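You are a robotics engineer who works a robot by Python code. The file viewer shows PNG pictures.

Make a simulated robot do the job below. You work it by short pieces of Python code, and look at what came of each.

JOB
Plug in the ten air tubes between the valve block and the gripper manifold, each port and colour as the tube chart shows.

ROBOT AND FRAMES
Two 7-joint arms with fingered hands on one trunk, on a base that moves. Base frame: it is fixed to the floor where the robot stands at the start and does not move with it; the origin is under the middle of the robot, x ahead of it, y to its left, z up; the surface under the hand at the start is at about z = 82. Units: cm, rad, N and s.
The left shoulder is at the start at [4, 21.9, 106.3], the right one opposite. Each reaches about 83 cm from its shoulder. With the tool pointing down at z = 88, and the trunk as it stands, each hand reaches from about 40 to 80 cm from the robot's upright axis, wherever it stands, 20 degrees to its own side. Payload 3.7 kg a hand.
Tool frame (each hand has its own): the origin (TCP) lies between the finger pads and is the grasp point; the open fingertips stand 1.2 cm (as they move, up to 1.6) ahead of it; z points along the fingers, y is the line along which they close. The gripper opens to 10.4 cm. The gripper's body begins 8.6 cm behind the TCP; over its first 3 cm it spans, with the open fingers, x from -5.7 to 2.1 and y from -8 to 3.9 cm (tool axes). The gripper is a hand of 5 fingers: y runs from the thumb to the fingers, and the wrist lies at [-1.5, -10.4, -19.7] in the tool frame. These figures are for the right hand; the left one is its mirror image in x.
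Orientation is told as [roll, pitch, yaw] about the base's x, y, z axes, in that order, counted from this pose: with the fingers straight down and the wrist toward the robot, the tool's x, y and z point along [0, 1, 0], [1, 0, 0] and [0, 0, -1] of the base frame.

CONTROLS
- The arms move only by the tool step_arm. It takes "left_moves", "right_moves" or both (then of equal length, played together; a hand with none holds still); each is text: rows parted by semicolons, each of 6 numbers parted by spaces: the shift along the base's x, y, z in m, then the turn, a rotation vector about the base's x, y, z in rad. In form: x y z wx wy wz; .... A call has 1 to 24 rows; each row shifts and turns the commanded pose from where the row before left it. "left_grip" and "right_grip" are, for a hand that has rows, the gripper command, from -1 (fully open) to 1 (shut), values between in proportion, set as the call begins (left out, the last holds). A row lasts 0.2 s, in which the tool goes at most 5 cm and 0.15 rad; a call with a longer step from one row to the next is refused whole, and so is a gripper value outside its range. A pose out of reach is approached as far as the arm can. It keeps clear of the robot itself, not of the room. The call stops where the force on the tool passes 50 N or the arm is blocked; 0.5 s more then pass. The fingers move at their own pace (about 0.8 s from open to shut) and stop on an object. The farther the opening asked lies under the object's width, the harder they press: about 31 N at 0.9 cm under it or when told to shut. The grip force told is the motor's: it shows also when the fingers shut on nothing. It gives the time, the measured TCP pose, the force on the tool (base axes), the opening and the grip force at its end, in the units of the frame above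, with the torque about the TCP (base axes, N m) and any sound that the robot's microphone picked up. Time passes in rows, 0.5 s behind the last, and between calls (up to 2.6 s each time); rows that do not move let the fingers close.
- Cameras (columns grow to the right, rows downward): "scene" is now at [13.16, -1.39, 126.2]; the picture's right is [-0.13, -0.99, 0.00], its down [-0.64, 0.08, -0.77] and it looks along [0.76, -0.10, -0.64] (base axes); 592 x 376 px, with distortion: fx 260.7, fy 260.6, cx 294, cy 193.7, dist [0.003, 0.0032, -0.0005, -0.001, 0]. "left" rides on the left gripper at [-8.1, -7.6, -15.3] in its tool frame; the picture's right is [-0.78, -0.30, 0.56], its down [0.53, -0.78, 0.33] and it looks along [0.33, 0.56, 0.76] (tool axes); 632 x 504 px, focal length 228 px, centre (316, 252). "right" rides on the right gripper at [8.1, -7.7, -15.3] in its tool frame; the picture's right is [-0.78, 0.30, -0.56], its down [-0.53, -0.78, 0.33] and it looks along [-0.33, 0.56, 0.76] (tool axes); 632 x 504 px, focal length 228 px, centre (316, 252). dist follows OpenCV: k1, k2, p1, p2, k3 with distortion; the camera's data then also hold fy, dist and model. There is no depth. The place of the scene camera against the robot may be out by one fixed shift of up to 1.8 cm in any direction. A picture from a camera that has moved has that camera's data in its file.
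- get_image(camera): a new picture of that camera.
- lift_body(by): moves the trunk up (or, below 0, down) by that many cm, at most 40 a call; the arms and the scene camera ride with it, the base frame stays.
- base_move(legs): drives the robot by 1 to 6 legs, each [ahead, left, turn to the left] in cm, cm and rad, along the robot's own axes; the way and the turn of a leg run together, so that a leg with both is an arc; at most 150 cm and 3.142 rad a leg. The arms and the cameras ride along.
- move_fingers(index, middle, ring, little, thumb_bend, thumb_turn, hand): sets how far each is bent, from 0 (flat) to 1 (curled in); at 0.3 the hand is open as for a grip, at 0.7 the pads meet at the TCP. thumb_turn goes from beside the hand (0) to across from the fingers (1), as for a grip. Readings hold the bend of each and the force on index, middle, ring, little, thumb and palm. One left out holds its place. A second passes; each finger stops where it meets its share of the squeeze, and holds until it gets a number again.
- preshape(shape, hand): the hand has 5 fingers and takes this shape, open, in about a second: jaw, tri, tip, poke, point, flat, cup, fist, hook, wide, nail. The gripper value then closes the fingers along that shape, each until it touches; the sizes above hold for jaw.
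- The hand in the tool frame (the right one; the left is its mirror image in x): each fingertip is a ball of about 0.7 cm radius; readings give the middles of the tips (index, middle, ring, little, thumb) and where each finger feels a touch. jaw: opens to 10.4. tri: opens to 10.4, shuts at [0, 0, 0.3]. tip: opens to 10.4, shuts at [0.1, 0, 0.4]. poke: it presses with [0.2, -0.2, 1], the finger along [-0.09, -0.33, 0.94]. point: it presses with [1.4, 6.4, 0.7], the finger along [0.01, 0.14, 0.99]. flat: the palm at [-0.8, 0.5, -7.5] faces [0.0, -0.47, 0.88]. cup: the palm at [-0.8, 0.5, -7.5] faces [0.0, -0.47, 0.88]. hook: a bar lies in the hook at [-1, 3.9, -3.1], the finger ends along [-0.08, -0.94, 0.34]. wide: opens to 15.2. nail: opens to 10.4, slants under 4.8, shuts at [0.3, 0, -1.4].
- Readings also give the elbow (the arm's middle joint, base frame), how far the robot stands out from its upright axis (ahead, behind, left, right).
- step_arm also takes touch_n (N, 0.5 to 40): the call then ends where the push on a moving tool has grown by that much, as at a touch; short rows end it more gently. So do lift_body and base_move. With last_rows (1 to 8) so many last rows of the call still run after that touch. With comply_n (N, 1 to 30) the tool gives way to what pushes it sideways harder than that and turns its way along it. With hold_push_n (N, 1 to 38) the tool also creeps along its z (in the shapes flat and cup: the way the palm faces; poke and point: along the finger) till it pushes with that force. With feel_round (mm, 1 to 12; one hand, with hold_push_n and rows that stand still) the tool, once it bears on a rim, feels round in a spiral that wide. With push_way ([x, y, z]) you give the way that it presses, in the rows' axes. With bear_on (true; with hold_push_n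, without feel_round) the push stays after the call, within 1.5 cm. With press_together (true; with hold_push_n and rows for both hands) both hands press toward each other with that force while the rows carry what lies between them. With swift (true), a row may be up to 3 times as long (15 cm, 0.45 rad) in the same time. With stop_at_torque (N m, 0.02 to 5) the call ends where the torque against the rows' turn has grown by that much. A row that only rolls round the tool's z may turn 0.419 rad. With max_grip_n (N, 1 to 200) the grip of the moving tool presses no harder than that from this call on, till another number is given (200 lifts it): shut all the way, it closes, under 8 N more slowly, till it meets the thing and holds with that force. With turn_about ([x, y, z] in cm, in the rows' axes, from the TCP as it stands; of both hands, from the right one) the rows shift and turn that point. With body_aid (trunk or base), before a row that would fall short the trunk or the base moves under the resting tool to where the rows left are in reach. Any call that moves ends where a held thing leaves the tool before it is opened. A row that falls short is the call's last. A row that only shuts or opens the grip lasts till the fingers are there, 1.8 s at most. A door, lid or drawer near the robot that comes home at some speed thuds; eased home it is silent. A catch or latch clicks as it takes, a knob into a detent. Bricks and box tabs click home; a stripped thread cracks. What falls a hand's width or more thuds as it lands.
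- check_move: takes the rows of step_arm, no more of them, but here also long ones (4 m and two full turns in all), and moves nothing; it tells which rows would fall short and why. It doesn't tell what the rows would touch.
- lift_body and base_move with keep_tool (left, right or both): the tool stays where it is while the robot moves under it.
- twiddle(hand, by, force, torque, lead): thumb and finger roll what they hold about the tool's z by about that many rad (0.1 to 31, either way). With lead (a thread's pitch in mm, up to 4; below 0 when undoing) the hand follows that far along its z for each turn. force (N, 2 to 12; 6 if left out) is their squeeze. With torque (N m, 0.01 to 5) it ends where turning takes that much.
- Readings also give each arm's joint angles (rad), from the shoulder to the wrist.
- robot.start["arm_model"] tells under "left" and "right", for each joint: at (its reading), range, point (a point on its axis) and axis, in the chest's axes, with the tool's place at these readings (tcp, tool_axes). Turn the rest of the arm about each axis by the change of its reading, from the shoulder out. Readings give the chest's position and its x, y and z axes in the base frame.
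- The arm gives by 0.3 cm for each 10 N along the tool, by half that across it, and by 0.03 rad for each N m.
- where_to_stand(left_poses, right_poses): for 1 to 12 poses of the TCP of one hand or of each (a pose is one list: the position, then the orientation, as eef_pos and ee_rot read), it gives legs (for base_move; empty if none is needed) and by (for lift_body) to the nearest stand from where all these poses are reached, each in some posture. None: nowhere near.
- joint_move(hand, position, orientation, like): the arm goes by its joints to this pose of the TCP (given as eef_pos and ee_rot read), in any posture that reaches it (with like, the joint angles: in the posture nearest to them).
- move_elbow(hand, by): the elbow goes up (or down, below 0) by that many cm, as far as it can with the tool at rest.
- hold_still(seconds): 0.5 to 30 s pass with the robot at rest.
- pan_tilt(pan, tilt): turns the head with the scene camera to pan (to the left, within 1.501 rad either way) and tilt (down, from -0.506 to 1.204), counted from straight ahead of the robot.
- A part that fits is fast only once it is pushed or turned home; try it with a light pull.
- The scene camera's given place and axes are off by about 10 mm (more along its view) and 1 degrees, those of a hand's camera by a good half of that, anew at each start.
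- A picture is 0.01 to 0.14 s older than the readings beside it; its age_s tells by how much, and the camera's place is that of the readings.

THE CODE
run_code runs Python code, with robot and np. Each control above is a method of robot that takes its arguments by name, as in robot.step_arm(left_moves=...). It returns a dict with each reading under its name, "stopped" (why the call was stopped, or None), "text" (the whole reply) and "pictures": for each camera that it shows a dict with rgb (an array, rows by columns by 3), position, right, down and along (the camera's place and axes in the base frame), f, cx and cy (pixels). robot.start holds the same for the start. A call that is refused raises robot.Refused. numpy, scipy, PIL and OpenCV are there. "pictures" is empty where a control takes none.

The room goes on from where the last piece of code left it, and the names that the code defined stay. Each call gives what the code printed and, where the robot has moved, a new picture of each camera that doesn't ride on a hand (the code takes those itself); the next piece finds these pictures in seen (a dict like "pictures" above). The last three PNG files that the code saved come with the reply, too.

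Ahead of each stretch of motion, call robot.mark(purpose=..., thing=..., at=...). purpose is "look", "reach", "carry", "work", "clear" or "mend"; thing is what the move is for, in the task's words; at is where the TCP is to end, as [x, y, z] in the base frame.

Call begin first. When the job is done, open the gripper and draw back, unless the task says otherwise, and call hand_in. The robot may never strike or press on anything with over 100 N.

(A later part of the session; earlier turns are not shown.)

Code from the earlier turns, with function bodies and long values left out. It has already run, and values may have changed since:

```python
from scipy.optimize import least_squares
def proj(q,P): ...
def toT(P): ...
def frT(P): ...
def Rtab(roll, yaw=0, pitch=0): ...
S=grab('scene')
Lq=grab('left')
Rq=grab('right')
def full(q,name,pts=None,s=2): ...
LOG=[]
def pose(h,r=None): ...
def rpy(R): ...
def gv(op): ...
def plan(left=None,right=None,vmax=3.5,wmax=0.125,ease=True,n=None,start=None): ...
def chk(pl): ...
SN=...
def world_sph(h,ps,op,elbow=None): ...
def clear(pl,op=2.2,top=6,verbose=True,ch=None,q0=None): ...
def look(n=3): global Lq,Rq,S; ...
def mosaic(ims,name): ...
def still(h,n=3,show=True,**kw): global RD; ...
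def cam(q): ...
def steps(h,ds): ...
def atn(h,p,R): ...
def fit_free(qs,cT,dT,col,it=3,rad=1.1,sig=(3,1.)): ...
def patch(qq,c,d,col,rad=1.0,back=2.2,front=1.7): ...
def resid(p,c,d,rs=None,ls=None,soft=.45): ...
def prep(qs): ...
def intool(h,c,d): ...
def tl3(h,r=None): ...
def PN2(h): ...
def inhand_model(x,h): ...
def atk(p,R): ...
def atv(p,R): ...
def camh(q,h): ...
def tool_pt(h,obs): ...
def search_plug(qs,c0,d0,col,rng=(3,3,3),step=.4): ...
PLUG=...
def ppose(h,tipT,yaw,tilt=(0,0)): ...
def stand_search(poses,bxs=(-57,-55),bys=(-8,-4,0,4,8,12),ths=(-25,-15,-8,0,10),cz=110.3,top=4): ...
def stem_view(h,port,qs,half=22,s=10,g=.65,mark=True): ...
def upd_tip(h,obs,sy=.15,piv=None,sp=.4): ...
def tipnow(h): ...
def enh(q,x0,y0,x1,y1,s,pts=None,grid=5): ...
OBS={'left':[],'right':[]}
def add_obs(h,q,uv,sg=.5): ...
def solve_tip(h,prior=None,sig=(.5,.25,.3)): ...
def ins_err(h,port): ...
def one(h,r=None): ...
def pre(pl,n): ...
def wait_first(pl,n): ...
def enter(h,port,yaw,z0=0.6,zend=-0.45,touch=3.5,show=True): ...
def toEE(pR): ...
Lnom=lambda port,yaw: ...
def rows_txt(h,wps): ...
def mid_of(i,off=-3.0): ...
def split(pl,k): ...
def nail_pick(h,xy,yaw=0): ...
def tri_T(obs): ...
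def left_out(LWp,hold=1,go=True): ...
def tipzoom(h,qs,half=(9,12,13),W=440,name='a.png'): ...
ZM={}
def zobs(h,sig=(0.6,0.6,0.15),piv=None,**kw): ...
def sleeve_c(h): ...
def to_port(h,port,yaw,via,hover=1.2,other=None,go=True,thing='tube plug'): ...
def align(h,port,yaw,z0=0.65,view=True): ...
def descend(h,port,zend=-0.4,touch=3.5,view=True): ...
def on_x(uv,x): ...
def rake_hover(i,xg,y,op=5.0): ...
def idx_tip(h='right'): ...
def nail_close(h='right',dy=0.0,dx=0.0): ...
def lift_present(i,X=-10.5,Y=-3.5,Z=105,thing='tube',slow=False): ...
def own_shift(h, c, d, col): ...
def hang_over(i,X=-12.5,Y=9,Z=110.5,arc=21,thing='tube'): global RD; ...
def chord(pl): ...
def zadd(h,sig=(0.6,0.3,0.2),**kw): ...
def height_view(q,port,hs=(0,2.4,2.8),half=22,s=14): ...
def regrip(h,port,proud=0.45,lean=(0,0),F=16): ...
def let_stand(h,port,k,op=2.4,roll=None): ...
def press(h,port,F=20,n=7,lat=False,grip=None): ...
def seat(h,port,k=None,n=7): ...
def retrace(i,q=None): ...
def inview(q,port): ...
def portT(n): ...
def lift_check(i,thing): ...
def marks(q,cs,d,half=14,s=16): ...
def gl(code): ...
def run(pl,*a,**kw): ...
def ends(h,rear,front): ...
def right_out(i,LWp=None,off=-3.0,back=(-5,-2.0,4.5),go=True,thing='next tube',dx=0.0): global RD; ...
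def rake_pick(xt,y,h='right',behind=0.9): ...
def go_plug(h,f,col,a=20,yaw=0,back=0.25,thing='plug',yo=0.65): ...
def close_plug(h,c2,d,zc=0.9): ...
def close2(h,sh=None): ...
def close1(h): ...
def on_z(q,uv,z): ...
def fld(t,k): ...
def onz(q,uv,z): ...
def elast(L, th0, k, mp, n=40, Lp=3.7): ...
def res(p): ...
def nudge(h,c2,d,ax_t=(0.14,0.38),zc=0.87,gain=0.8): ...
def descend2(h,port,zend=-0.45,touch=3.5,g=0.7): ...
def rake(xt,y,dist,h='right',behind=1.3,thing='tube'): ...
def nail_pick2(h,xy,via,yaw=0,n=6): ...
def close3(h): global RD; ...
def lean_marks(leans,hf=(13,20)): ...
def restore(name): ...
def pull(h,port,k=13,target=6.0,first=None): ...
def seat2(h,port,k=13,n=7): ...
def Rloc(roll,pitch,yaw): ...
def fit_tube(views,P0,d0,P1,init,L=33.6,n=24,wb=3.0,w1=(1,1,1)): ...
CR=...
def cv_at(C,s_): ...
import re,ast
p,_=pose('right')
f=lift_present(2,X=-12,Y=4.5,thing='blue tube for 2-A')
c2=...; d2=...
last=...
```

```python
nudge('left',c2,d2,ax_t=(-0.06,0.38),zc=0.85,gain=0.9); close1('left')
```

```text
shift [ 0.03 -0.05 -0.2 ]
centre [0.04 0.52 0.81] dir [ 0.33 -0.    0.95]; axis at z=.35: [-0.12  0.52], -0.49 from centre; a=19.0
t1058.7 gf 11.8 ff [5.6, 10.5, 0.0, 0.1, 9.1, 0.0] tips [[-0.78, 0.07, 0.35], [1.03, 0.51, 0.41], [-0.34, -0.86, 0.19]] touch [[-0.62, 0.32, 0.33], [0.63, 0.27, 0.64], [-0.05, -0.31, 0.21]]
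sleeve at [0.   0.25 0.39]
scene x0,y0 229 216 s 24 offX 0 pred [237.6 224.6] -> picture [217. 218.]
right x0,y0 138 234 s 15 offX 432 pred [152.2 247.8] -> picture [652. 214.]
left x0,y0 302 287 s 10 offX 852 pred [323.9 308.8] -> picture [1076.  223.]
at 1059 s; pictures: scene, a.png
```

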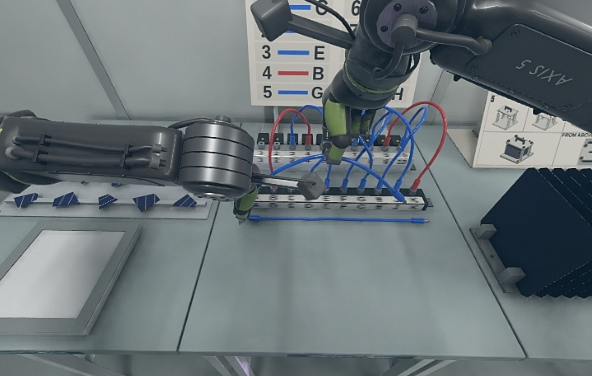

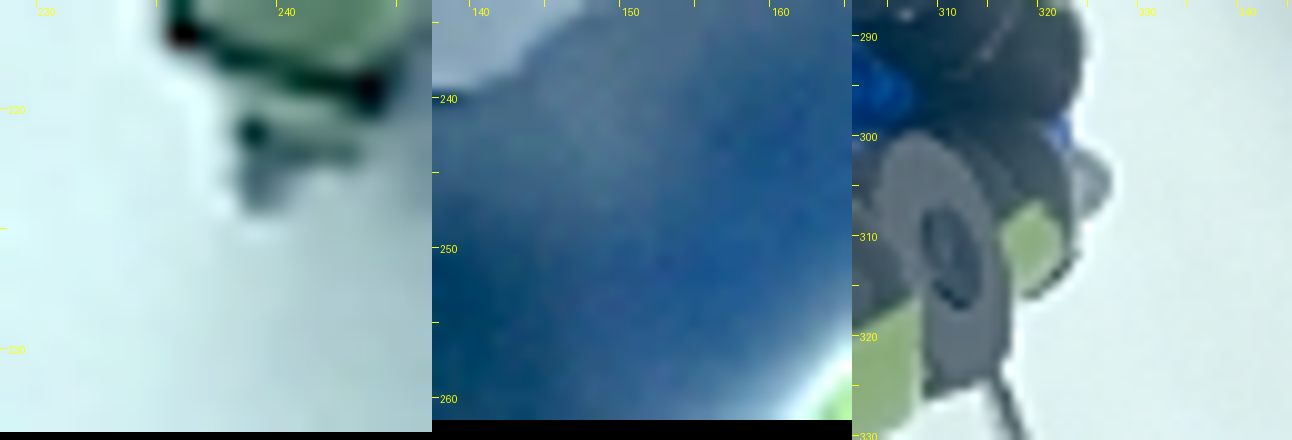

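```python
def close2(h,F=7.5):
    sg=1 if h=='left' else -1
    r=still(h,4,show=False,max_grip_n=F,**{h+'_grip':gv(0.1)}); print(tl3(h))
    PLUG[h]={'tip':np.array([sg*0.5,-0.1,3.3]),'d':np.array([sg*0.15,-0.1,1.]),'piv':np.array([0,0.3,0.4])}
    PLUG[h]['piv']=sleeve_c(h); OBS[h]=[]; print('sleeve at',PLUG[h]['piv'])
    look(3); prep([S,Lq,Rq]); tipzoom(h,[S,Rq,Lq] if h=='left' else [S,Lq,Rq],half=(9,14,22))
p,R=pose('left')
robot.mark(purpose='mend',thing='grip on the left plug of the blue tube for 2-A',at=list(frT(p)))
r=run(wait_first(steps('left',[R@np.array([-0.06,0.2,-0.05])]),1),show=False,left_grip=gv(2.0)); print(intool('left',c2,d2))
close2('left',7.5)
```

```text
centre [0.17 0.24 0.84] dir [ 0.33 -0.    0.95]; axis at z=.35: [0.   0.24], -0.52 from centre; a=19.0
t1062.2 gf 5.0 ff [3.6, 0.1, 0.1, 0.0, 3.6, 0.0] tips [[-0.87, 0.97, 0.39], [0.89, 0.51, 0.35], [0.09, -1.09, 0.24]] touch [[-0.67, 0.52, 0.36], [-0.14, -0.52, 0.38]]
sleeve at [0.  0.3 0.4]
scene x0,y0 230 215 s 24 offX 0 pred [238.7 223.6] -> picture [220. 219.]
right x0,y0 141 233 s 15 offX 432 pred [154.8 246.9] -> picture [646. 216.]
left x0,y0 303 285 s 10 offX 852 pred [325.  307.3] -> picture [1077.  228.]
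at 1062 s; pictures: scene, a.png
```

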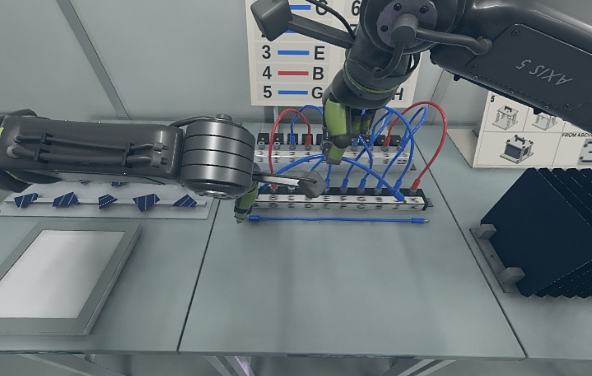

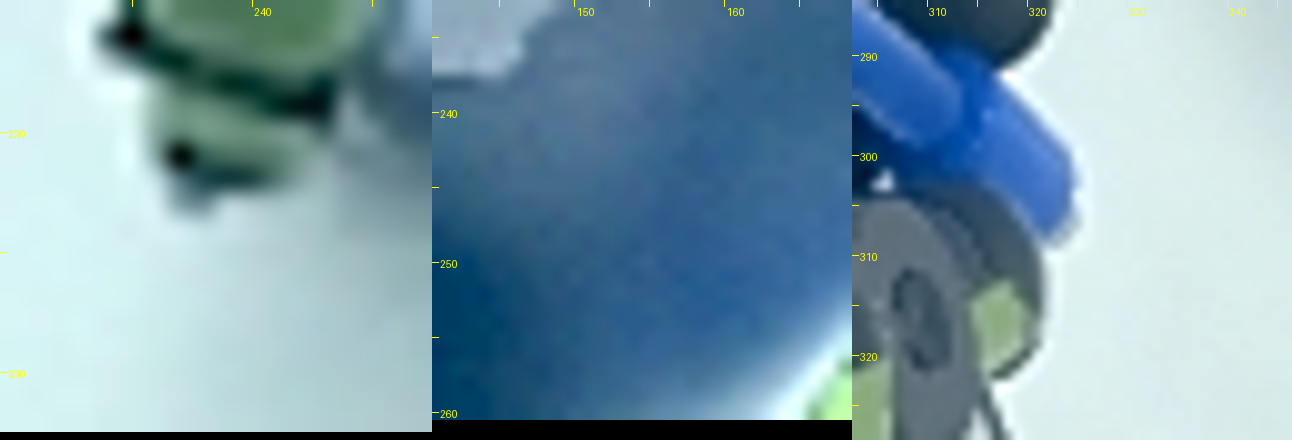

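```python
r=still('left',3,show=False,max_grip_n=10,left_grip=gv(0.0)); print(tl3('left')); print(sleeve_c('left'))
look(3); prep([S,Lq,Rq]); tipzoom('left',[S,Lq],half=(9,14,22))
```

```text
t1063.3 gf 8.5 ff [7.3, 0.7, 0.0, 0.1, 7.1, 0.1] tips [[-0.91, 0.88, 0.55], [0.84, 0.21, 0.07], [0.09, -1.02, 0.25]] touch [[-0.63, 0.45, 0.32], [0.48, 0.03, 0.28], [-0.15, -0.46, 0.3]]
[-0.12  0.12  0.3 ]
scene x0,y0 230 215 s 24 offX 0 pred [238.7 223.6] -> picture [220. 220.]
left x0,y0 303 285 s 10 offX 432 pred [325.1 307.3] -> picture [658. 228.]
at 1064 s; pictures: scene, a.png
```

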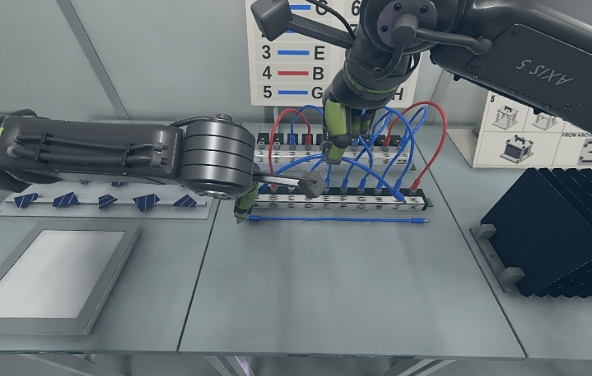

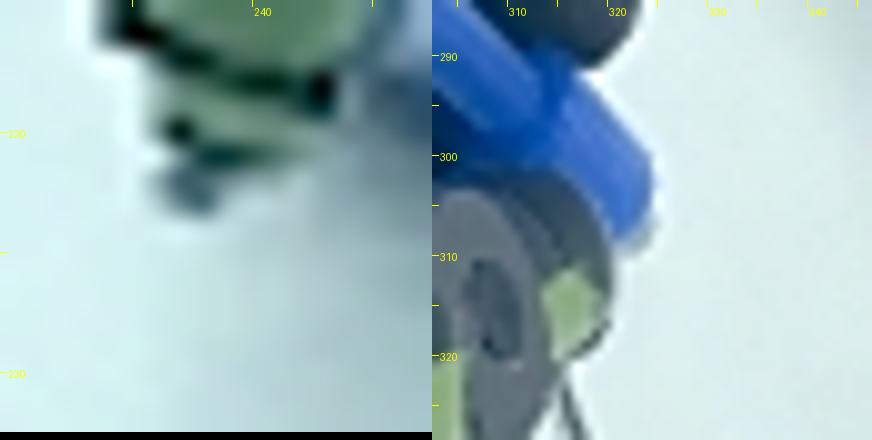

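```python
zobs('left',scene=(190,192,0.6),left=(630,228,0.6))
f=hang_over(2,X=-13.5,Y=17,arc=21,thing='blue tube for 2-A')
```

```text
left tip [0.69 0.08 3.33] sd [0.07 0.08 0.13] d [ 0.26 -0.01  0.97] res [ 0.7  0.6 -0.4  0.   0.3  0.3  0.2] | world [-12.69  19.79  88.53]
rows 9 [((3.0, 'cam/tip2', 0), 'LR'), ((8.5, 'mdip', 0), ('l', 'table'))] LR (3.0, 'cam/tip2', 0) {'left': array([0.  , 0.27]), 'right': array([0.  , 0.32])}
t1066.0 gf 10.1 ff [6.7, 3.9, 0.0, 0.0, 7.1, 0.0] tips [[-1.01, 0.98, 0.47], [0.91, 0.11, 0.14], [0.03, -0.69, 0.29]] touch [[-0.66, 0.65, 0.44], [0.46, 0.04, 0.51], [0.03, -0.25, 0.14]]
rows 8 [((6.5, 'fa3', 0), ('r', 'stack')), ((9.0, 'itip', 0), ('r', 'table'))] LR (9.0, 'cam/cam', 0) {'left': array([0.  , 0.39]), 'right': array([0.  , 0.31])}
t1071.6 gf 9.6 ff [7.7, 0.0, 0.1, 0.0, 8.4, 0.0] tips [[-1.01, 0.98, 0.47], [0.91, 0.11, 0.14], [0.09, -0.69, 0.27]] touch [[-0.7, 0.57, 0.54], [0.06, -0.23, 0.28]]
(array([-17.5,   0.8,  87.5]), np.float64(3.5380731513185615))
(array([-17.33,   0.84,  86.64]), array([-0.05, -0.17, -0.98]), 0.10888316562451847)
scene x0,y0 218 128 s 15 offX 0 pred [232.  141.9] -> picture [217. 215.]
left x0,y0 302 288 s 12 offX 420 pred [320.4 306.2] -> picture [647. 225.]
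at 1072 s; pictures: scene, a.png, b.png
```

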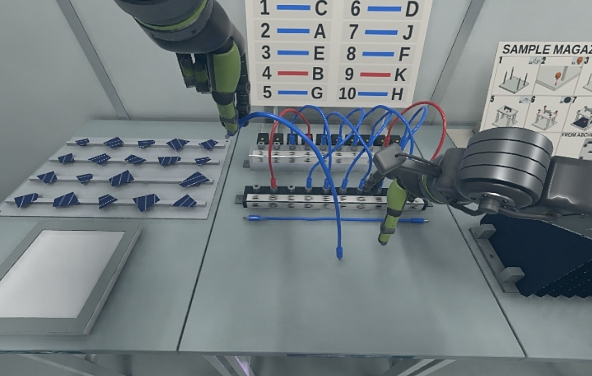

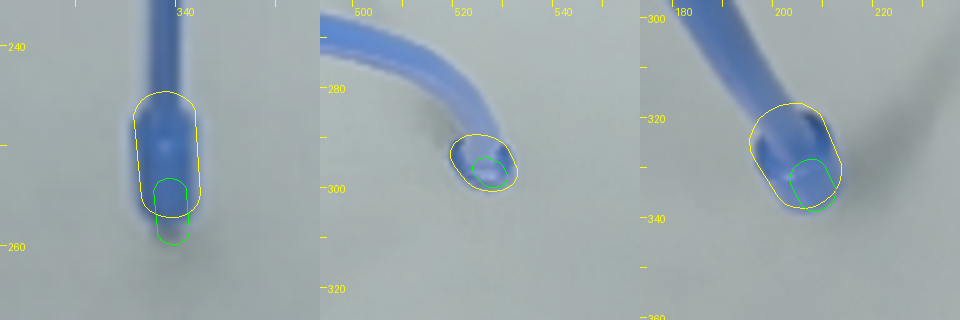

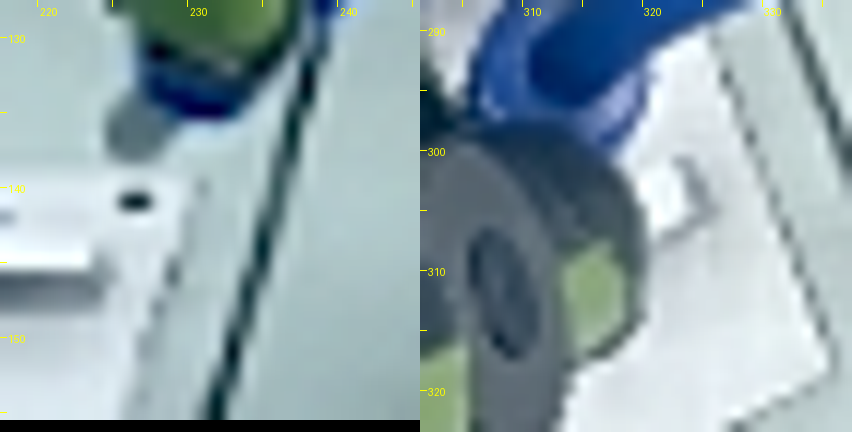

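```python
piv=np.array([-0.32,0.17,0.41]); p,R=pose('left')
oS=dict(cam(S)); 
def res(y):
    dd=np.array([y[0],y[1],1.]); dd/=np.linalg.norm(dd); L=y[2]
    tip=p+R@(piv+dd*L); rear=p+R@(piv+dd*(L-3.5)); fr=p+R@(piv+dd*(L-1.1))
    return np.r_[(proj(cam(S),frT(tip))[0]-[226.2,136.2])/0.4,(proj(camh(Lq,'left'),frT(rear))[0]-[312.8,294.5])/0.8,(L-3.0)/0.2]
o=least_squares(res,[0.5,0.3,3.0]); dd=np.r_[o.x[:2],1]; dd/=np.linalg.norm(dd); print(dd,o.x[2],np.round(o.fun,1),np.degrees(np.arccos(dd[2])))
look(3); prep([S,Lq,Rq]); print(tl3('left'))
mosaic([enh(S,205,100,275,170,9),enh(Lq,280,250,400,340,6)],'a.png')
```

```text
[0.58 0.19 0.79] 3.167089156925032 [-0.1 -0.3 -3.5 -1.1  0.8] 37.98028726395351
t1071.6 gf 9.6 ff [7.7, 0.0, 0.1, 0.0, 8.4, 0.0] tips [[-1.01, 0.98, 0.47], [0.91, 0.11, 0.14], [0.09, -0.69, 0.27]] touch [[-0.7, 0.57, 0.54], [0.06, -0.23, 0.28]]
at 1072 s; pictures: a.png
```

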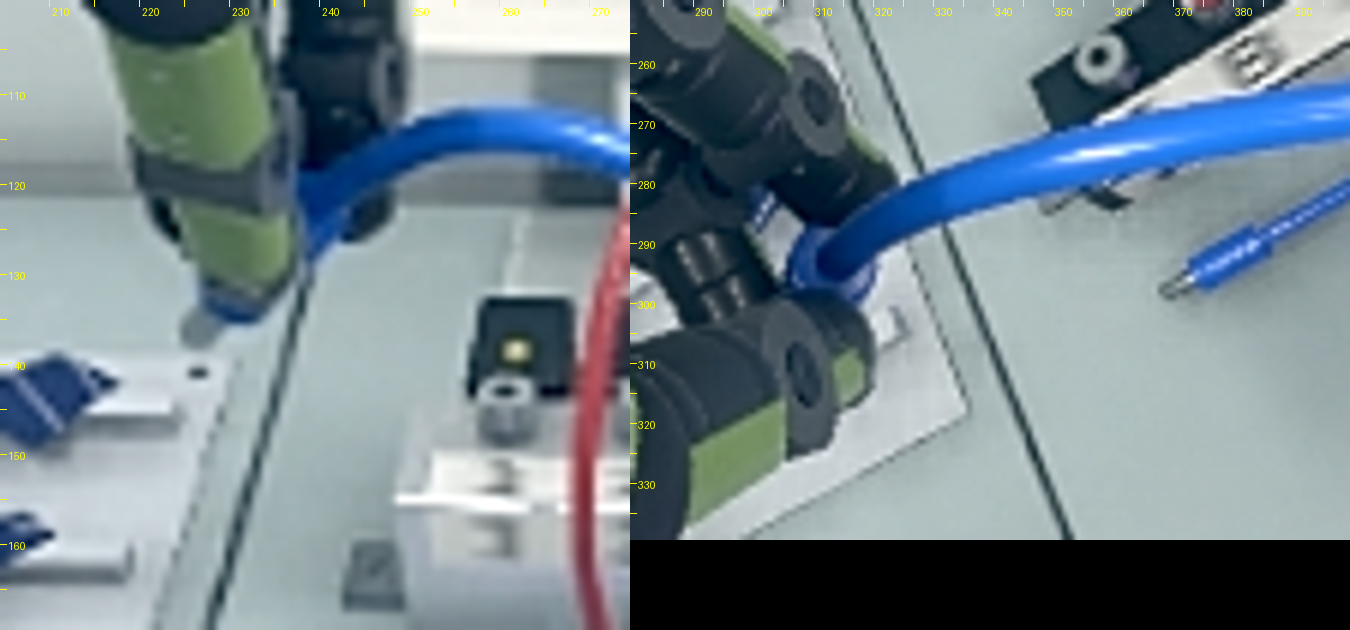

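```python
f=fit_free([S,Lq,Rq],f[0],[0,-0.1,-1],'b'); print(f)
mosaic([marks(S,[f[0]],f[1],14,16),marks(Rq,[f[0]],f[1],18,12),marks(Lq,[f[0]],f[1],14,16)],'a.png')
```

```text
(array([-17.33,   0.85,  86.64]), array([-0.05, -0.17, -0.98]), 0.10899477276250981)
at 1072 s; pictures: a.png
```

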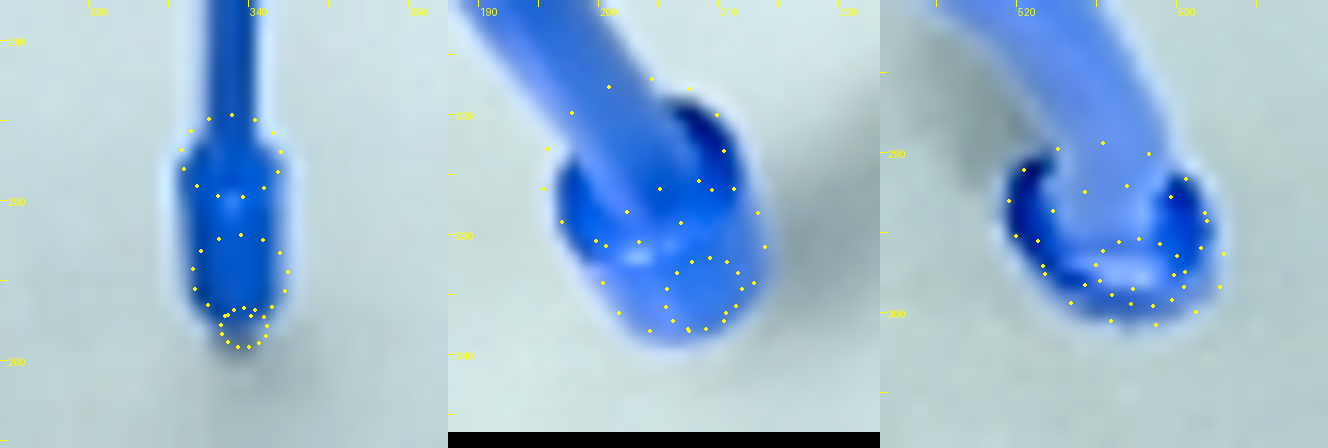

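```python
A=tri_T([(Rq,(204,325.3)),(Lq,(525.8,293.8)),(S,(338.8,248.2))]); B=tri_T([(Rq,(207.2,332.5)),(Lq,(527.3,295.7)),(S,(339.1,255.3))])
a_,b_=toT(A[0]),toT(B[0]); print(a_,b_,np.round(A[1],1),np.round(B[1],1)); dm=(b_-a_)/np.linalg.norm(b_-a_); print((a_+b_)/2,dm,np.linalg.norm(b_-a_))
cm=((a_+b_)/2+f[0]+0.2*f[1])/2; dm=(dm+f[1])/2; dm/=np.linalg.norm(dm)
c2,d2=go_plug('right',(cm,dm,0),'b',a=19,yaw=3,back=0.55,yo=0.45,thing='right plug of the blue tube for 2-A'); print(tl3('left'))
```

```text
[-17.26   0.98  87.45] [-17.36   0.61  85.22] [0.5 0.3 0.3] [0.7 0.8 0.4]
[-17.31   0.8   86.34] [-0.05 -0.16 -0.99] 2.268424560810891
[-17.73   0.9   87.31] [9.47 3.18 2.47]
rows 7 [((3.3, 'mdip', 5), ('r', 'table')), ((4.7, 'elbow', 6), ('r', 'stack')), ((9.0, 'mdip', 1), ('r', 'man'))] LR (12.2, 'ttip/cam', 7) {'left': array([0.  , 0.39]), 'right': array([0. , 0.2])}
t1073.5 right p [-17.93   0.85  87.24] F [-0.3, -0.2, 0.3] mean None ff [0.0, 0.0, 0.0, 0.0, 0.0, 0.1] stop  {}
own cam shift px -1.0 2.2 score 1.15 tool [ 0.02 -0.23  0.01]
centre [-0.19  0.42  0.8 ] dir [-0.32 -0.    0.95]; axis at z=.35: [-0.04  0.43], -0.48 from centre; a=18.9
t1073.5 gf 9.9 ff [7.6, 0.0, 0.0, 0.0, 8.3, 0.0] tips [[-1.01, 0.98, 0.47], [0.91, 0.11, 0.14], [0.09, -0.69, 0.27]] touch [[-0.74, 0.54, 0.49], [0.01, -0.29, 0.32]]
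at 1074 s; pictures: scene, a.png
```

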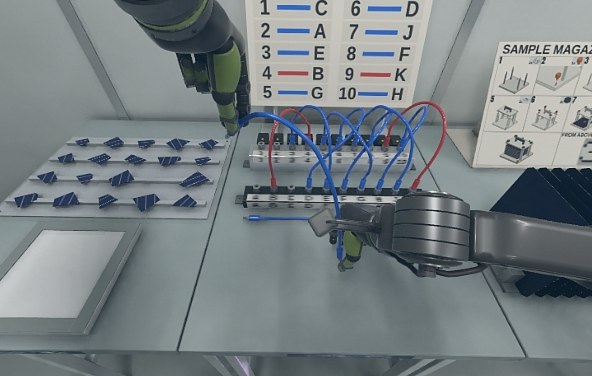

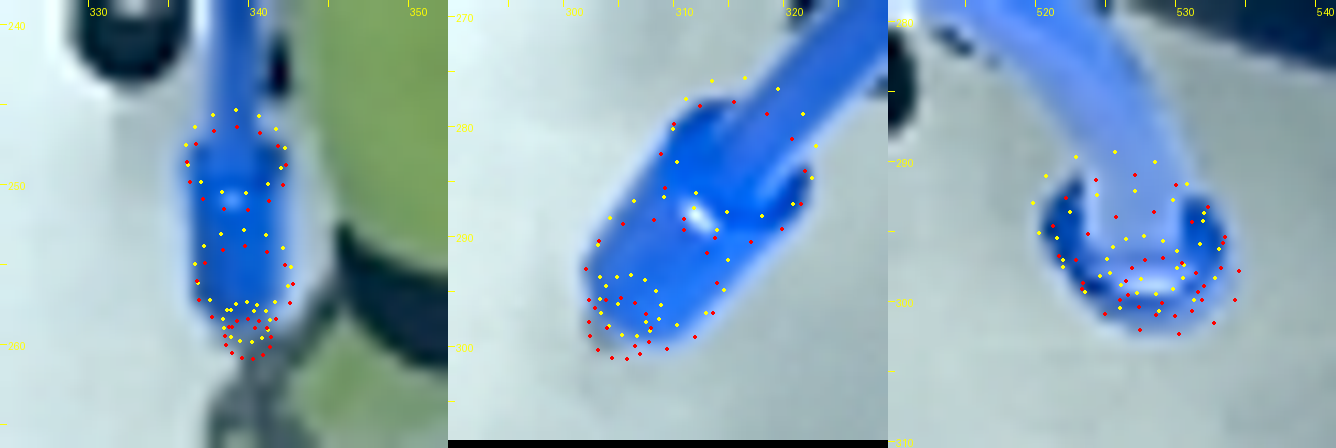

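```python
close2('right',10); print(tl3('left'))
```

```text
t1076.2 gf 8.2 ff [4.3, 3.9, 0.0, 0.0, 7.8, 0.0] tips [[0.98, 0.97, 0.39], [-0.92, 0.77, 0.47], [-0.03, -0.88, 0.28]] touch [[0.46, 0.43, 0.38], [-0.5, 0.52, 0.64], [-0.08, -0.31, 0.34]]
sleeve at [-0.04  0.23  0.45]
scene x0,y0 329 254 s 24 offX 0 pred [337.7 262.9] -> picture [221. 225.]
left x0,y0 515 291 s 15 offX 432 pred [528.7 304.8] -> picture [644. 214.]
right x0,y0 276 280 s 10 offX 852 pred [297.6 301.5] -> picture [1073.  220.]
t1076.2 gf 10.1 ff [7.7, 0.1, 0.0, 0.0, 8.4, 0.0] tips [[-1.01, 0.98, 0.47], [0.91, 0.11, 0.14], [0.09, -0.69, 0.27]] touch [[-0.67, 0.67, 0.45], [0.01, -0.31, 0.32]]
at 1076 s; pictures: scene, a.png
```

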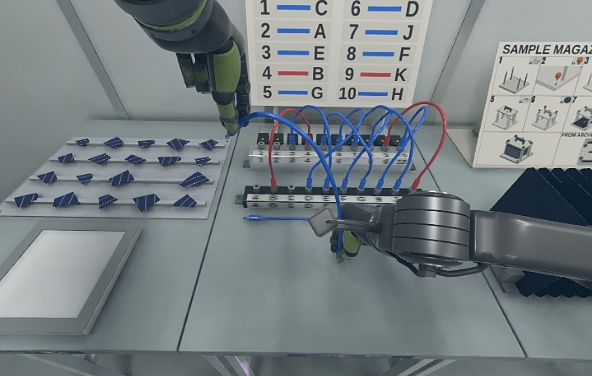

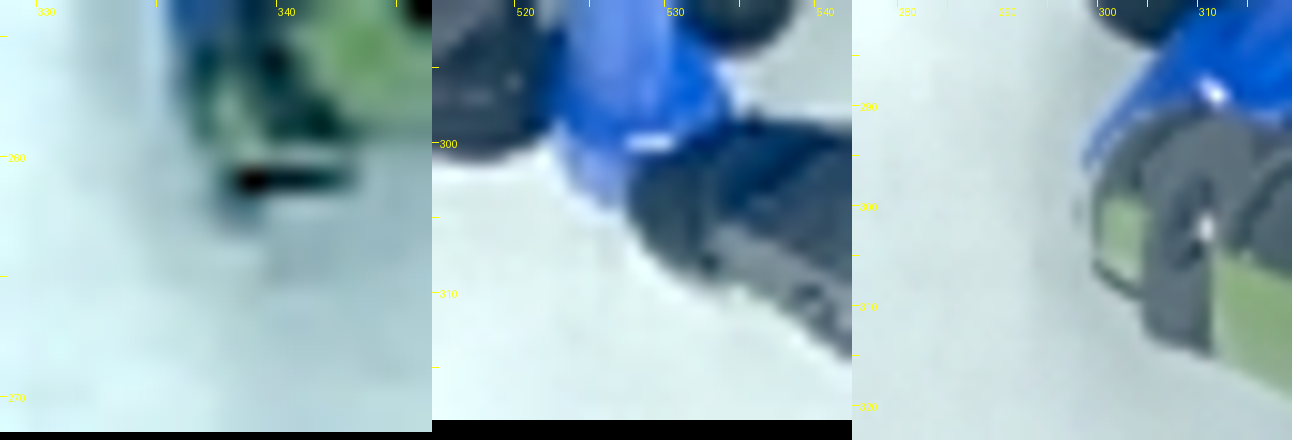

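```python
zobs('right',scene=(238,205,0.6),right=(1095,212,0.8))
piv=np.array([-0.32,0.17,0.41]); dd=np.array([0.58,0.2,0.79]); dd/=np.linalg.norm(dd)
PLUG['left']={'tip':piv+3.15*dd,'d':dd,'piv':piv}
P=portT(2)
for yaw in (-20,-5,10,25):
    pA=ppose('left',P+[0,0,1.0],yaw)
    for rp,ry in (([-3.5,10,89.3],-10),([-3.5,10,89.3],-25)):
        RWP=ppose('right',rp,ry,tilt=(-0.12,0))
        pl=plan(left=[(np.array([-2,22,105.]),Rtab(-18,yaw/2)),(pA[0]+[-3,3,5],pA[1]),pA],right=[(np.array([-10,6,94.]),Rtab(10,ry/2)),RWP])
        print(yaw,ry,np.round(rpy(pA[1]))); clear(pl,top=3)
```

```text
right tip [-0.69  0.16  3.31] sd [0.09 0.1  0.14] d [-0.22 -0.02  0.97] res [ 0.  -0.5 -0.2  0.3 -0.3  0.4  0. ] | world [-17.95   0.72  83.87]
-20 -10 [-36.  12. -24.]
rows 12 [((0.8, 'palm2', 12), ('l', 'chart')), ((2.3, 'mdip', 12), ('l', 'vports')), ((2.3, 'elbow', 0), ('r', 'stack'))] LR (8.1, 'fa3/cam', 11) {'left': array([1.26, 0.2 ]), 'right': array([0.  , 0.21])}
-20 -25 [-36.  12. -24.]
rows 12 [((0.8, 'palm2', 12), ('l', 'chart')), ((2.3, 'mdip', 12), ('l', 'vports')), ((2.3, 'elbow', 0), ('r', 'stack'))] LR (6.3, 'fa2/cam', 12) {'left': array([1.26, 0.2 ]), 'right': array([0.  , 0.21])}
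-5 -10 [-36.  12.  -9.]
rows 12 [((2.3, 'mdip', 12), ('l', 'vports')), ((2.3, 'imcp', 12), ('l', 'chart')), ((2.3, 'elbow', 0), ('r', 'stack'))] LR (10.3, 'fa2/cam', 12) {'left': array([0.  , 0.39]), 'right': array([0.  , 0.21])}
-5 -25 [-36.  12.  -9.]
rows 12 [((2.3, 'mdip', 12), ('l', 'vports')), ((2.3, 'imcp', 12), ('l', 'chart')), ((2.3, 'elbow', 0), ('r', 'stack'))] LR (7.9, 'fa1/cam', 12) {'left': array([0.  , 0.39]), 'right': array([0.  , 0.21])}
10 -10 [-36.  12.   6.]
rows 12 [((2.3, 'mdip', 12), ('l', 'vports')), ((2.3, 'elbow', 0), ('r', 'stack')), ((2.9, 'mdip', 12), ('l', 'sol'))] LR (8.5, 'fa1/cam', 12) {'left': array([0.  , 0.39]), 'right': array([0.  , 0.21])}
10 -25 [-36.  12.   6.]
rows 12 [((2.3, 'mdip', 12), ('l', 'vports')), ((2.3, 'elbow', 0), ('r', 'stack')), ((2.9, 'mdip', 12), ('l', 'sol'))] LR (6.2, 'fa1/cam', 12) {'left': array([0.  , 0.39]), 'right': array([0.  , 0.21])}
25 -10 [-36.  12.  21.]
rows 12 [((2.2, 'mdip', 12), ('l', 'vports')), ((2.3, 'elbow', 0), ('r', 'stack')), ((2.9, 'mdip', 12), ('l', 'sol'))] LR (5.4, 'wrist/cam', 12) {'left': array([0.  , 0.39]), 'right': array([0.  , 0.21])}
25 -25 [-36.  12.  21.]
rows 12 [((2.2, 'mdip', 12), ('l', 'vports')), ((2.3, 'elbow', 0), ('r', 'stack')), ((2.9, 'mdip', 12), ('l', 'sol'))] LR (2.9, 'wrist/cam', 12) {'left': array([0.  , 0.39]), 'right': array([0.  , 0.21])}
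at 1076 s; pictures: none, as the robot has not moved
```

```python
pA=ppose('left',portT(2)+[0,0,1.1],5)
RWP=ppose('right',[-3.8,9.8,89.3],-15,tilt=(-0.12,0))
r=to_port('left',2,5,[(np.array([-3,22,105.]),Rtab(-16,2,4)),(pA[0]+[-3,3,5],pA[1])],hover=1.1,other=[(np.array([-12,5,93.]),Rtab(10,-5)),RWP],thing='left plug of the blue tube')
```

```text
pose [12.86 14.5  92.78] [-36.29  11.53   1.21]
rows 12 [((2.3, 'elbow', 0), ('r', 'stack')), ((2.4, 'mdip', 12), ('l', 'vports')), ((3.0, 'mdip', 12), ('l', 'sol'))] LR (8.7, 'fa1/cam', 12) {'left': array([0.  , 0.39]), 'right': array([0.  , 0.21])}
t1079.8 left p [12.92 14.51 92.78] F [0.3, 0.1, 0.1] mean None ff [7.4, 0.0, 0.1, 0.0, 9.3, 0.1] stop  {}
t1079.8 gf 9.9 ff [7.4, 0.0, 0.1, 0.0, 9.3, 0.1] tips [[-1.01, 0.98, 0.47], [0.91, 0.11, 0.14], [0.09, -0.69, 0.27]] touch [[-0.77, 0.71, 0.46], [0.17, -0.31, 0.32]]
t1079.8 gf 10.0 ff [5.8, 4.5, 0.0, 0.0, 8.7, 0.0] tips [[0.83, 0.8, 0.4], [-0.92, 0.77, 0.47], [-0.03, -0.88, 0.28]] touch [[0.48, 0.5, 0.31], [-0.65, 0.47, 0.65], [0.01, -0.35, 0.37]]
err [0.05 0.   1.1 ]
scene x0,y0 267 130 s 24 offX 0 pred [276.3 139.5] -> picture [236. 239.]
right x0,y0 270 141 s 18 offX 432 pred [281.7 152.6] -> picture [651. 217.]
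left x0,y0 298 290 s 16 offX 864 pred [310.6 302.6] -> picture [1073.  210.]
at 1080 s; pictures: scene, a.png
```

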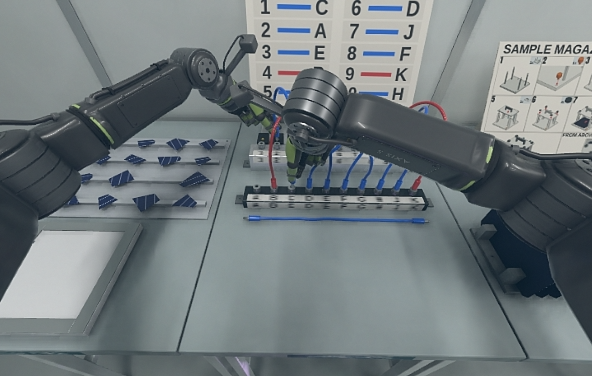

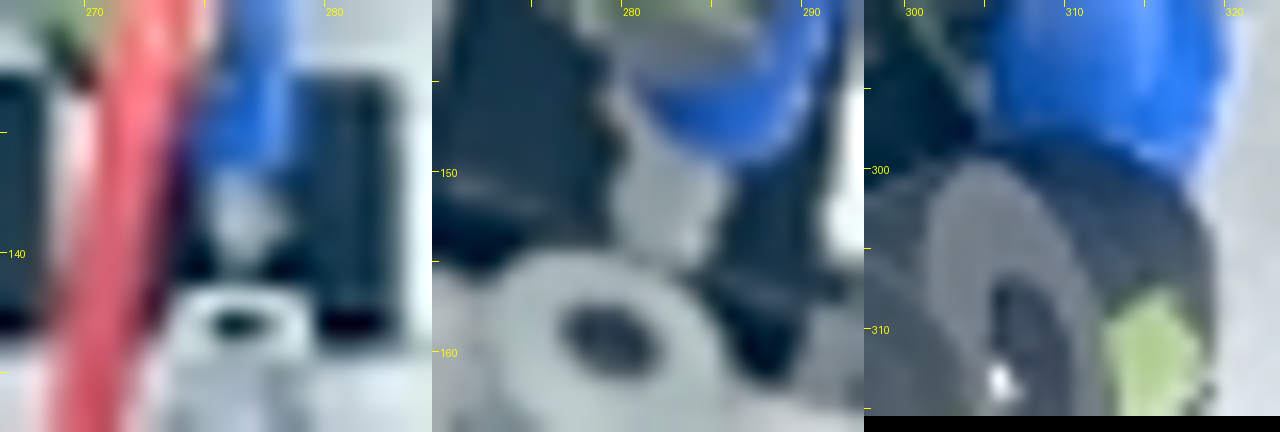

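```python
zobs('left',sig=(0.3,0.3,0.25),scene=(241,237,0.5),right=(662,220,0.4)); print(ins_err('left',2), pose('left')[1]@PLUG['left']['d'])
for q in (S,Rq):
    _,x0,y0,s,off=ZM[q['cam']]; uv=proj(cam(q),frT(portT(2)))[0]; print(q['cam'],np.round([(uv[0]-x0+.5)*s+off,(uv[1]-y0+.5)*s]))
robot.mark(purpose='work',thing='blue tube plug into valve port 2',at=list(frT(pose('left')[0]+[0,0,-2.1])))
r=descend2('left',2)
```

```text
left tip [1.44 0.78 2.92] sd [0.08 0.23 0.12] d [0.56 0.2  0.8 ] res [ 0.1  0.1 -0.1 -0.  -0.2 -0.1  0.1] | world [13.05 13.94 89.48]
[ 0.04 -0.06  1.12] [-0.01 -0.02 -1.  ]
scene [240. 328.]
right [611. 343.]
t1082.0 left p [12.75 14.55 91.3 ] F [1.0, 0.4, 1.4] mean None ff [7.7, 0.0, 0.0, 0.0, 9.2, 0.0] stop stopped in row 7 (left hand): the force on the tool changed  {}
err [-0.13 -0.03 -0.36]
t1082.0 gf 9.7 ff [7.7, 0.0, 0.0, 0.0, 9.2, 0.0] tips [[-1.01, 0.98, 0.47], [0.91, 0.11, 0.14], [0.09, -0.69, 0.27]] touch [[-0.73, 0.72, 0.54], [-0.01, -0.31, 0.38]]
sleeve rel port [-0.11  0.05  2.77]
scene x0,y0 267 136 s 24 offX 0 pred [276.4 144.6] -> picture [239. 217.]
right x0,y0 266 149 s 16 offX 432 pred [278.9 162.4] -> picture [647. 222.]
left x0,y0 298 290 s 15 offX 848 pred [311.7 304.3] -> picture [1061.  221.]
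at 1082 s; pictures: scene, a.png
```

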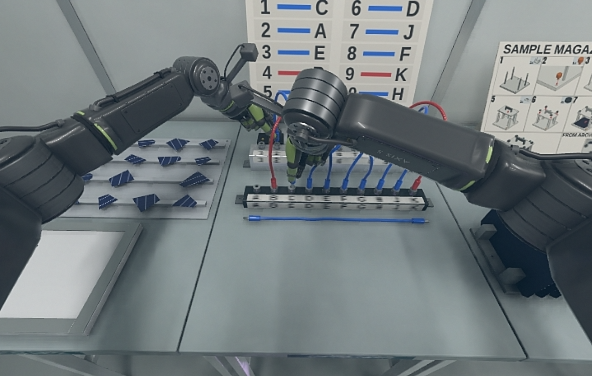

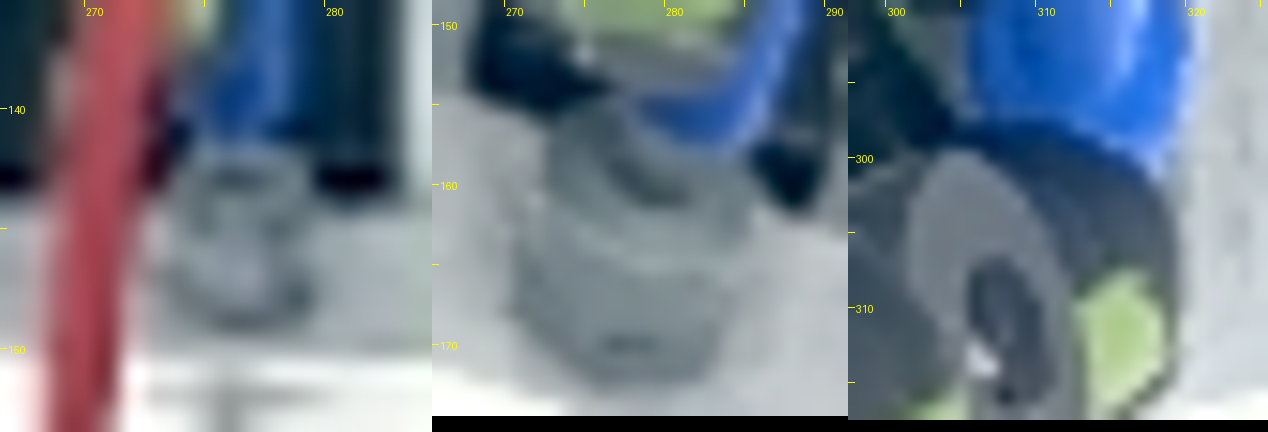

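```python
r=press('left',2,F=20,n=7,lat=True,grip=15); print(r.get('heard'))
ok=None
if r.get('heard')=='snap': ok=pull('left',2,13); print(ok)
look(3); prep([S,Lq,Rq])
mosaic([height_view(q,2,hs=(0,0.4,2.4),half=hf,s=s) for q,hf,s in ((Rq,22,10),(Lq,22,10),(S,14,15)) if inview(q,2)],'a.png'); print(tl3('right'))
```

```text
t1083.9 left p [12.82 14.68 90.03] F [-3.4, 0.8, 13.9] mean [-1.93, 1.47, 11.0] ff [11.5, 0.0, 0.0, 0.1, 19.0, 0.0] stop  {'heard': 'snap'}
err [-0.03  0.08 -1.62]
t1083.9 gf 14.5 ff [11.5, 0.0, 0.0, 0.1, 19.0, 0.0] tips [[-0.94, 0.84, 0.47], [0.93, -0.09, 0.16], [0.02, -0.86, 0.24]] touch [[-0.85, 0.76, 0.43], [0.06, -0.3, 0.29]]
snap
t1085.1 left p [12.94 14.66 90.26] F [-1.1, 0.4, -8.5] mean [-1.36, 0.79, -7.33] ff [9.9, 0.0, 0.0, 0.0, 16.0, 0.0] stop  {}
  dz 1.61 rose 0.23 mean -7.3 t1085.1 gf 14.6 ff [9.9, 0.0, 0.0, 0.0, 16.0, 0.0] tips [[-0.91, 0.99, 0.5], [0.93, -0.09, 0.16], [0.12, -0.87, 0.17]] touch [[-0.74, 0.63, 0.41], [0.15, -0.43, 0.29]]
True
t1085.1 gf 10.1 ff [4.8, 4.4, 0.0, 0.1, 8.8, 0.0] tips [[0.9, 0.68, 0.39], [-0.92, 0.77, 0.47], [-0.1, -0.95, 0.28]] touch [[0.58, 0.44, 0.39], [-0.57, 0.51, 0.46], [-0.1, -0.41, 0.28]]
at 1085 s; pictures: scene, a.png
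```

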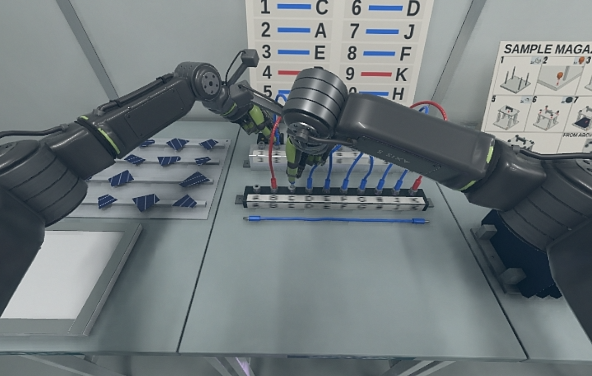

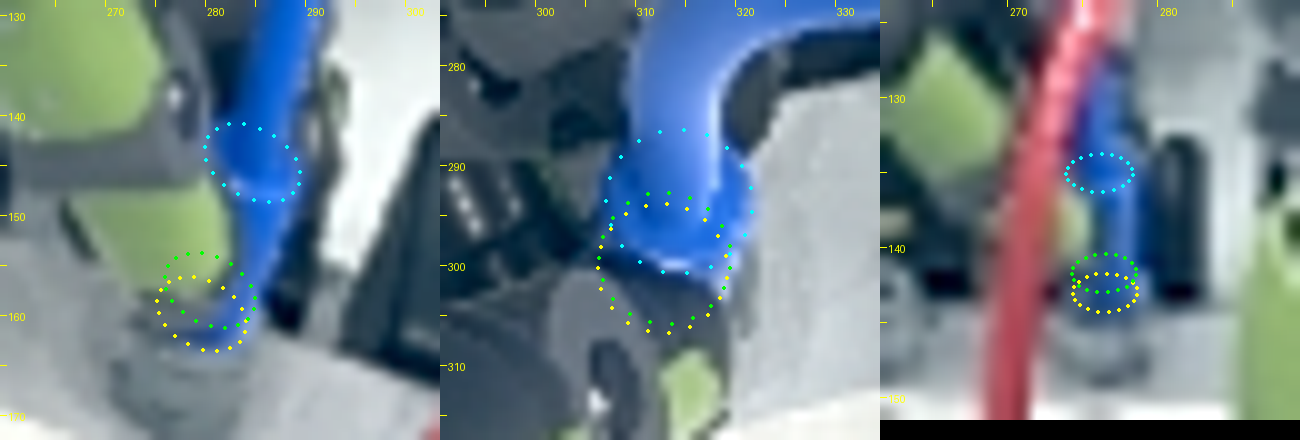

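```python
look(4); prep([S,Lq,Rq]); tipzoom('right',[S,Lq,Rq],half=(9,14,14)); full(Lq,'b.png')
P=portT('A')
for yaw in (-10,-25,-40,-55):
    pA=ppose('right',P+[0,0,-1.0],yaw)
    c,r_=world_sph('right',pA,1.2); D=np.linalg.norm(c[:,None]-CR[None],axis=2).min(1)-r_-0.3
    pl=plan(right=[ppose('right',[-5,15,89.5],yaw),pA]); b,q=clear(pl,verbose=False)
    print(yaw,np.round(rpy(pA[1])),[(SN[j],round(D[j],1)) for j in np.argsort(D)[:4]],np.round(q['right'],2)); chk(pl)
```

```text
scene x0,y0 283 177 s 24 offX 0 pred [292.1 186.3] -> picture [230. 235.]
left out of view [462.81 558.39]
right x0,y0 287 285 s 15 offX 432 pred [300.9 299.2] -> picture [648. 221.]
-10 [ 13.  -1. -10.] [('palm2', np.float64(-1.2)), ('palm', np.float64(-0.8)), ('ldip', np.float64(-0.1)), ('rdip', np.float64(-0.1))] [ 1.67 -0.03 -1.82  1.36 -2.13  1.14 -1.38]
-25 [ 13.  -1. -25.] [('palm2', np.float64(-0.9)), ('palm', np.float64(-0.4)), ('rpip', np.float64(0.3)), ('ldip', np.float64(0.4))] [ 1.69 -0.13 -1.84  1.28 -2.1   1.31 -1.16]
-40 [ 13.  -1. -40.] [('rpip', np.float64(-0.7)), ('rmcp', np.float64(-0.2)), ('palm2', np.float64(-0.0)), ('palm', np.float64(0.1))] [ 1.68 -0.25 -1.85  1.14 -2.05  1.46 -0.99]
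-55 [ 13.  -1. -55.] [('rmcp', np.float64(-0.2)), ('rpip', np.float64(-0.1)), ('mpip', np.float64(0.1)), ('palm', np.float64(0.7))] [ 1.65 -0.37 -1.84  0.93 -2.    1.6  -0.88]
at 1085 s; pictures: scene, a.png, b.png
```

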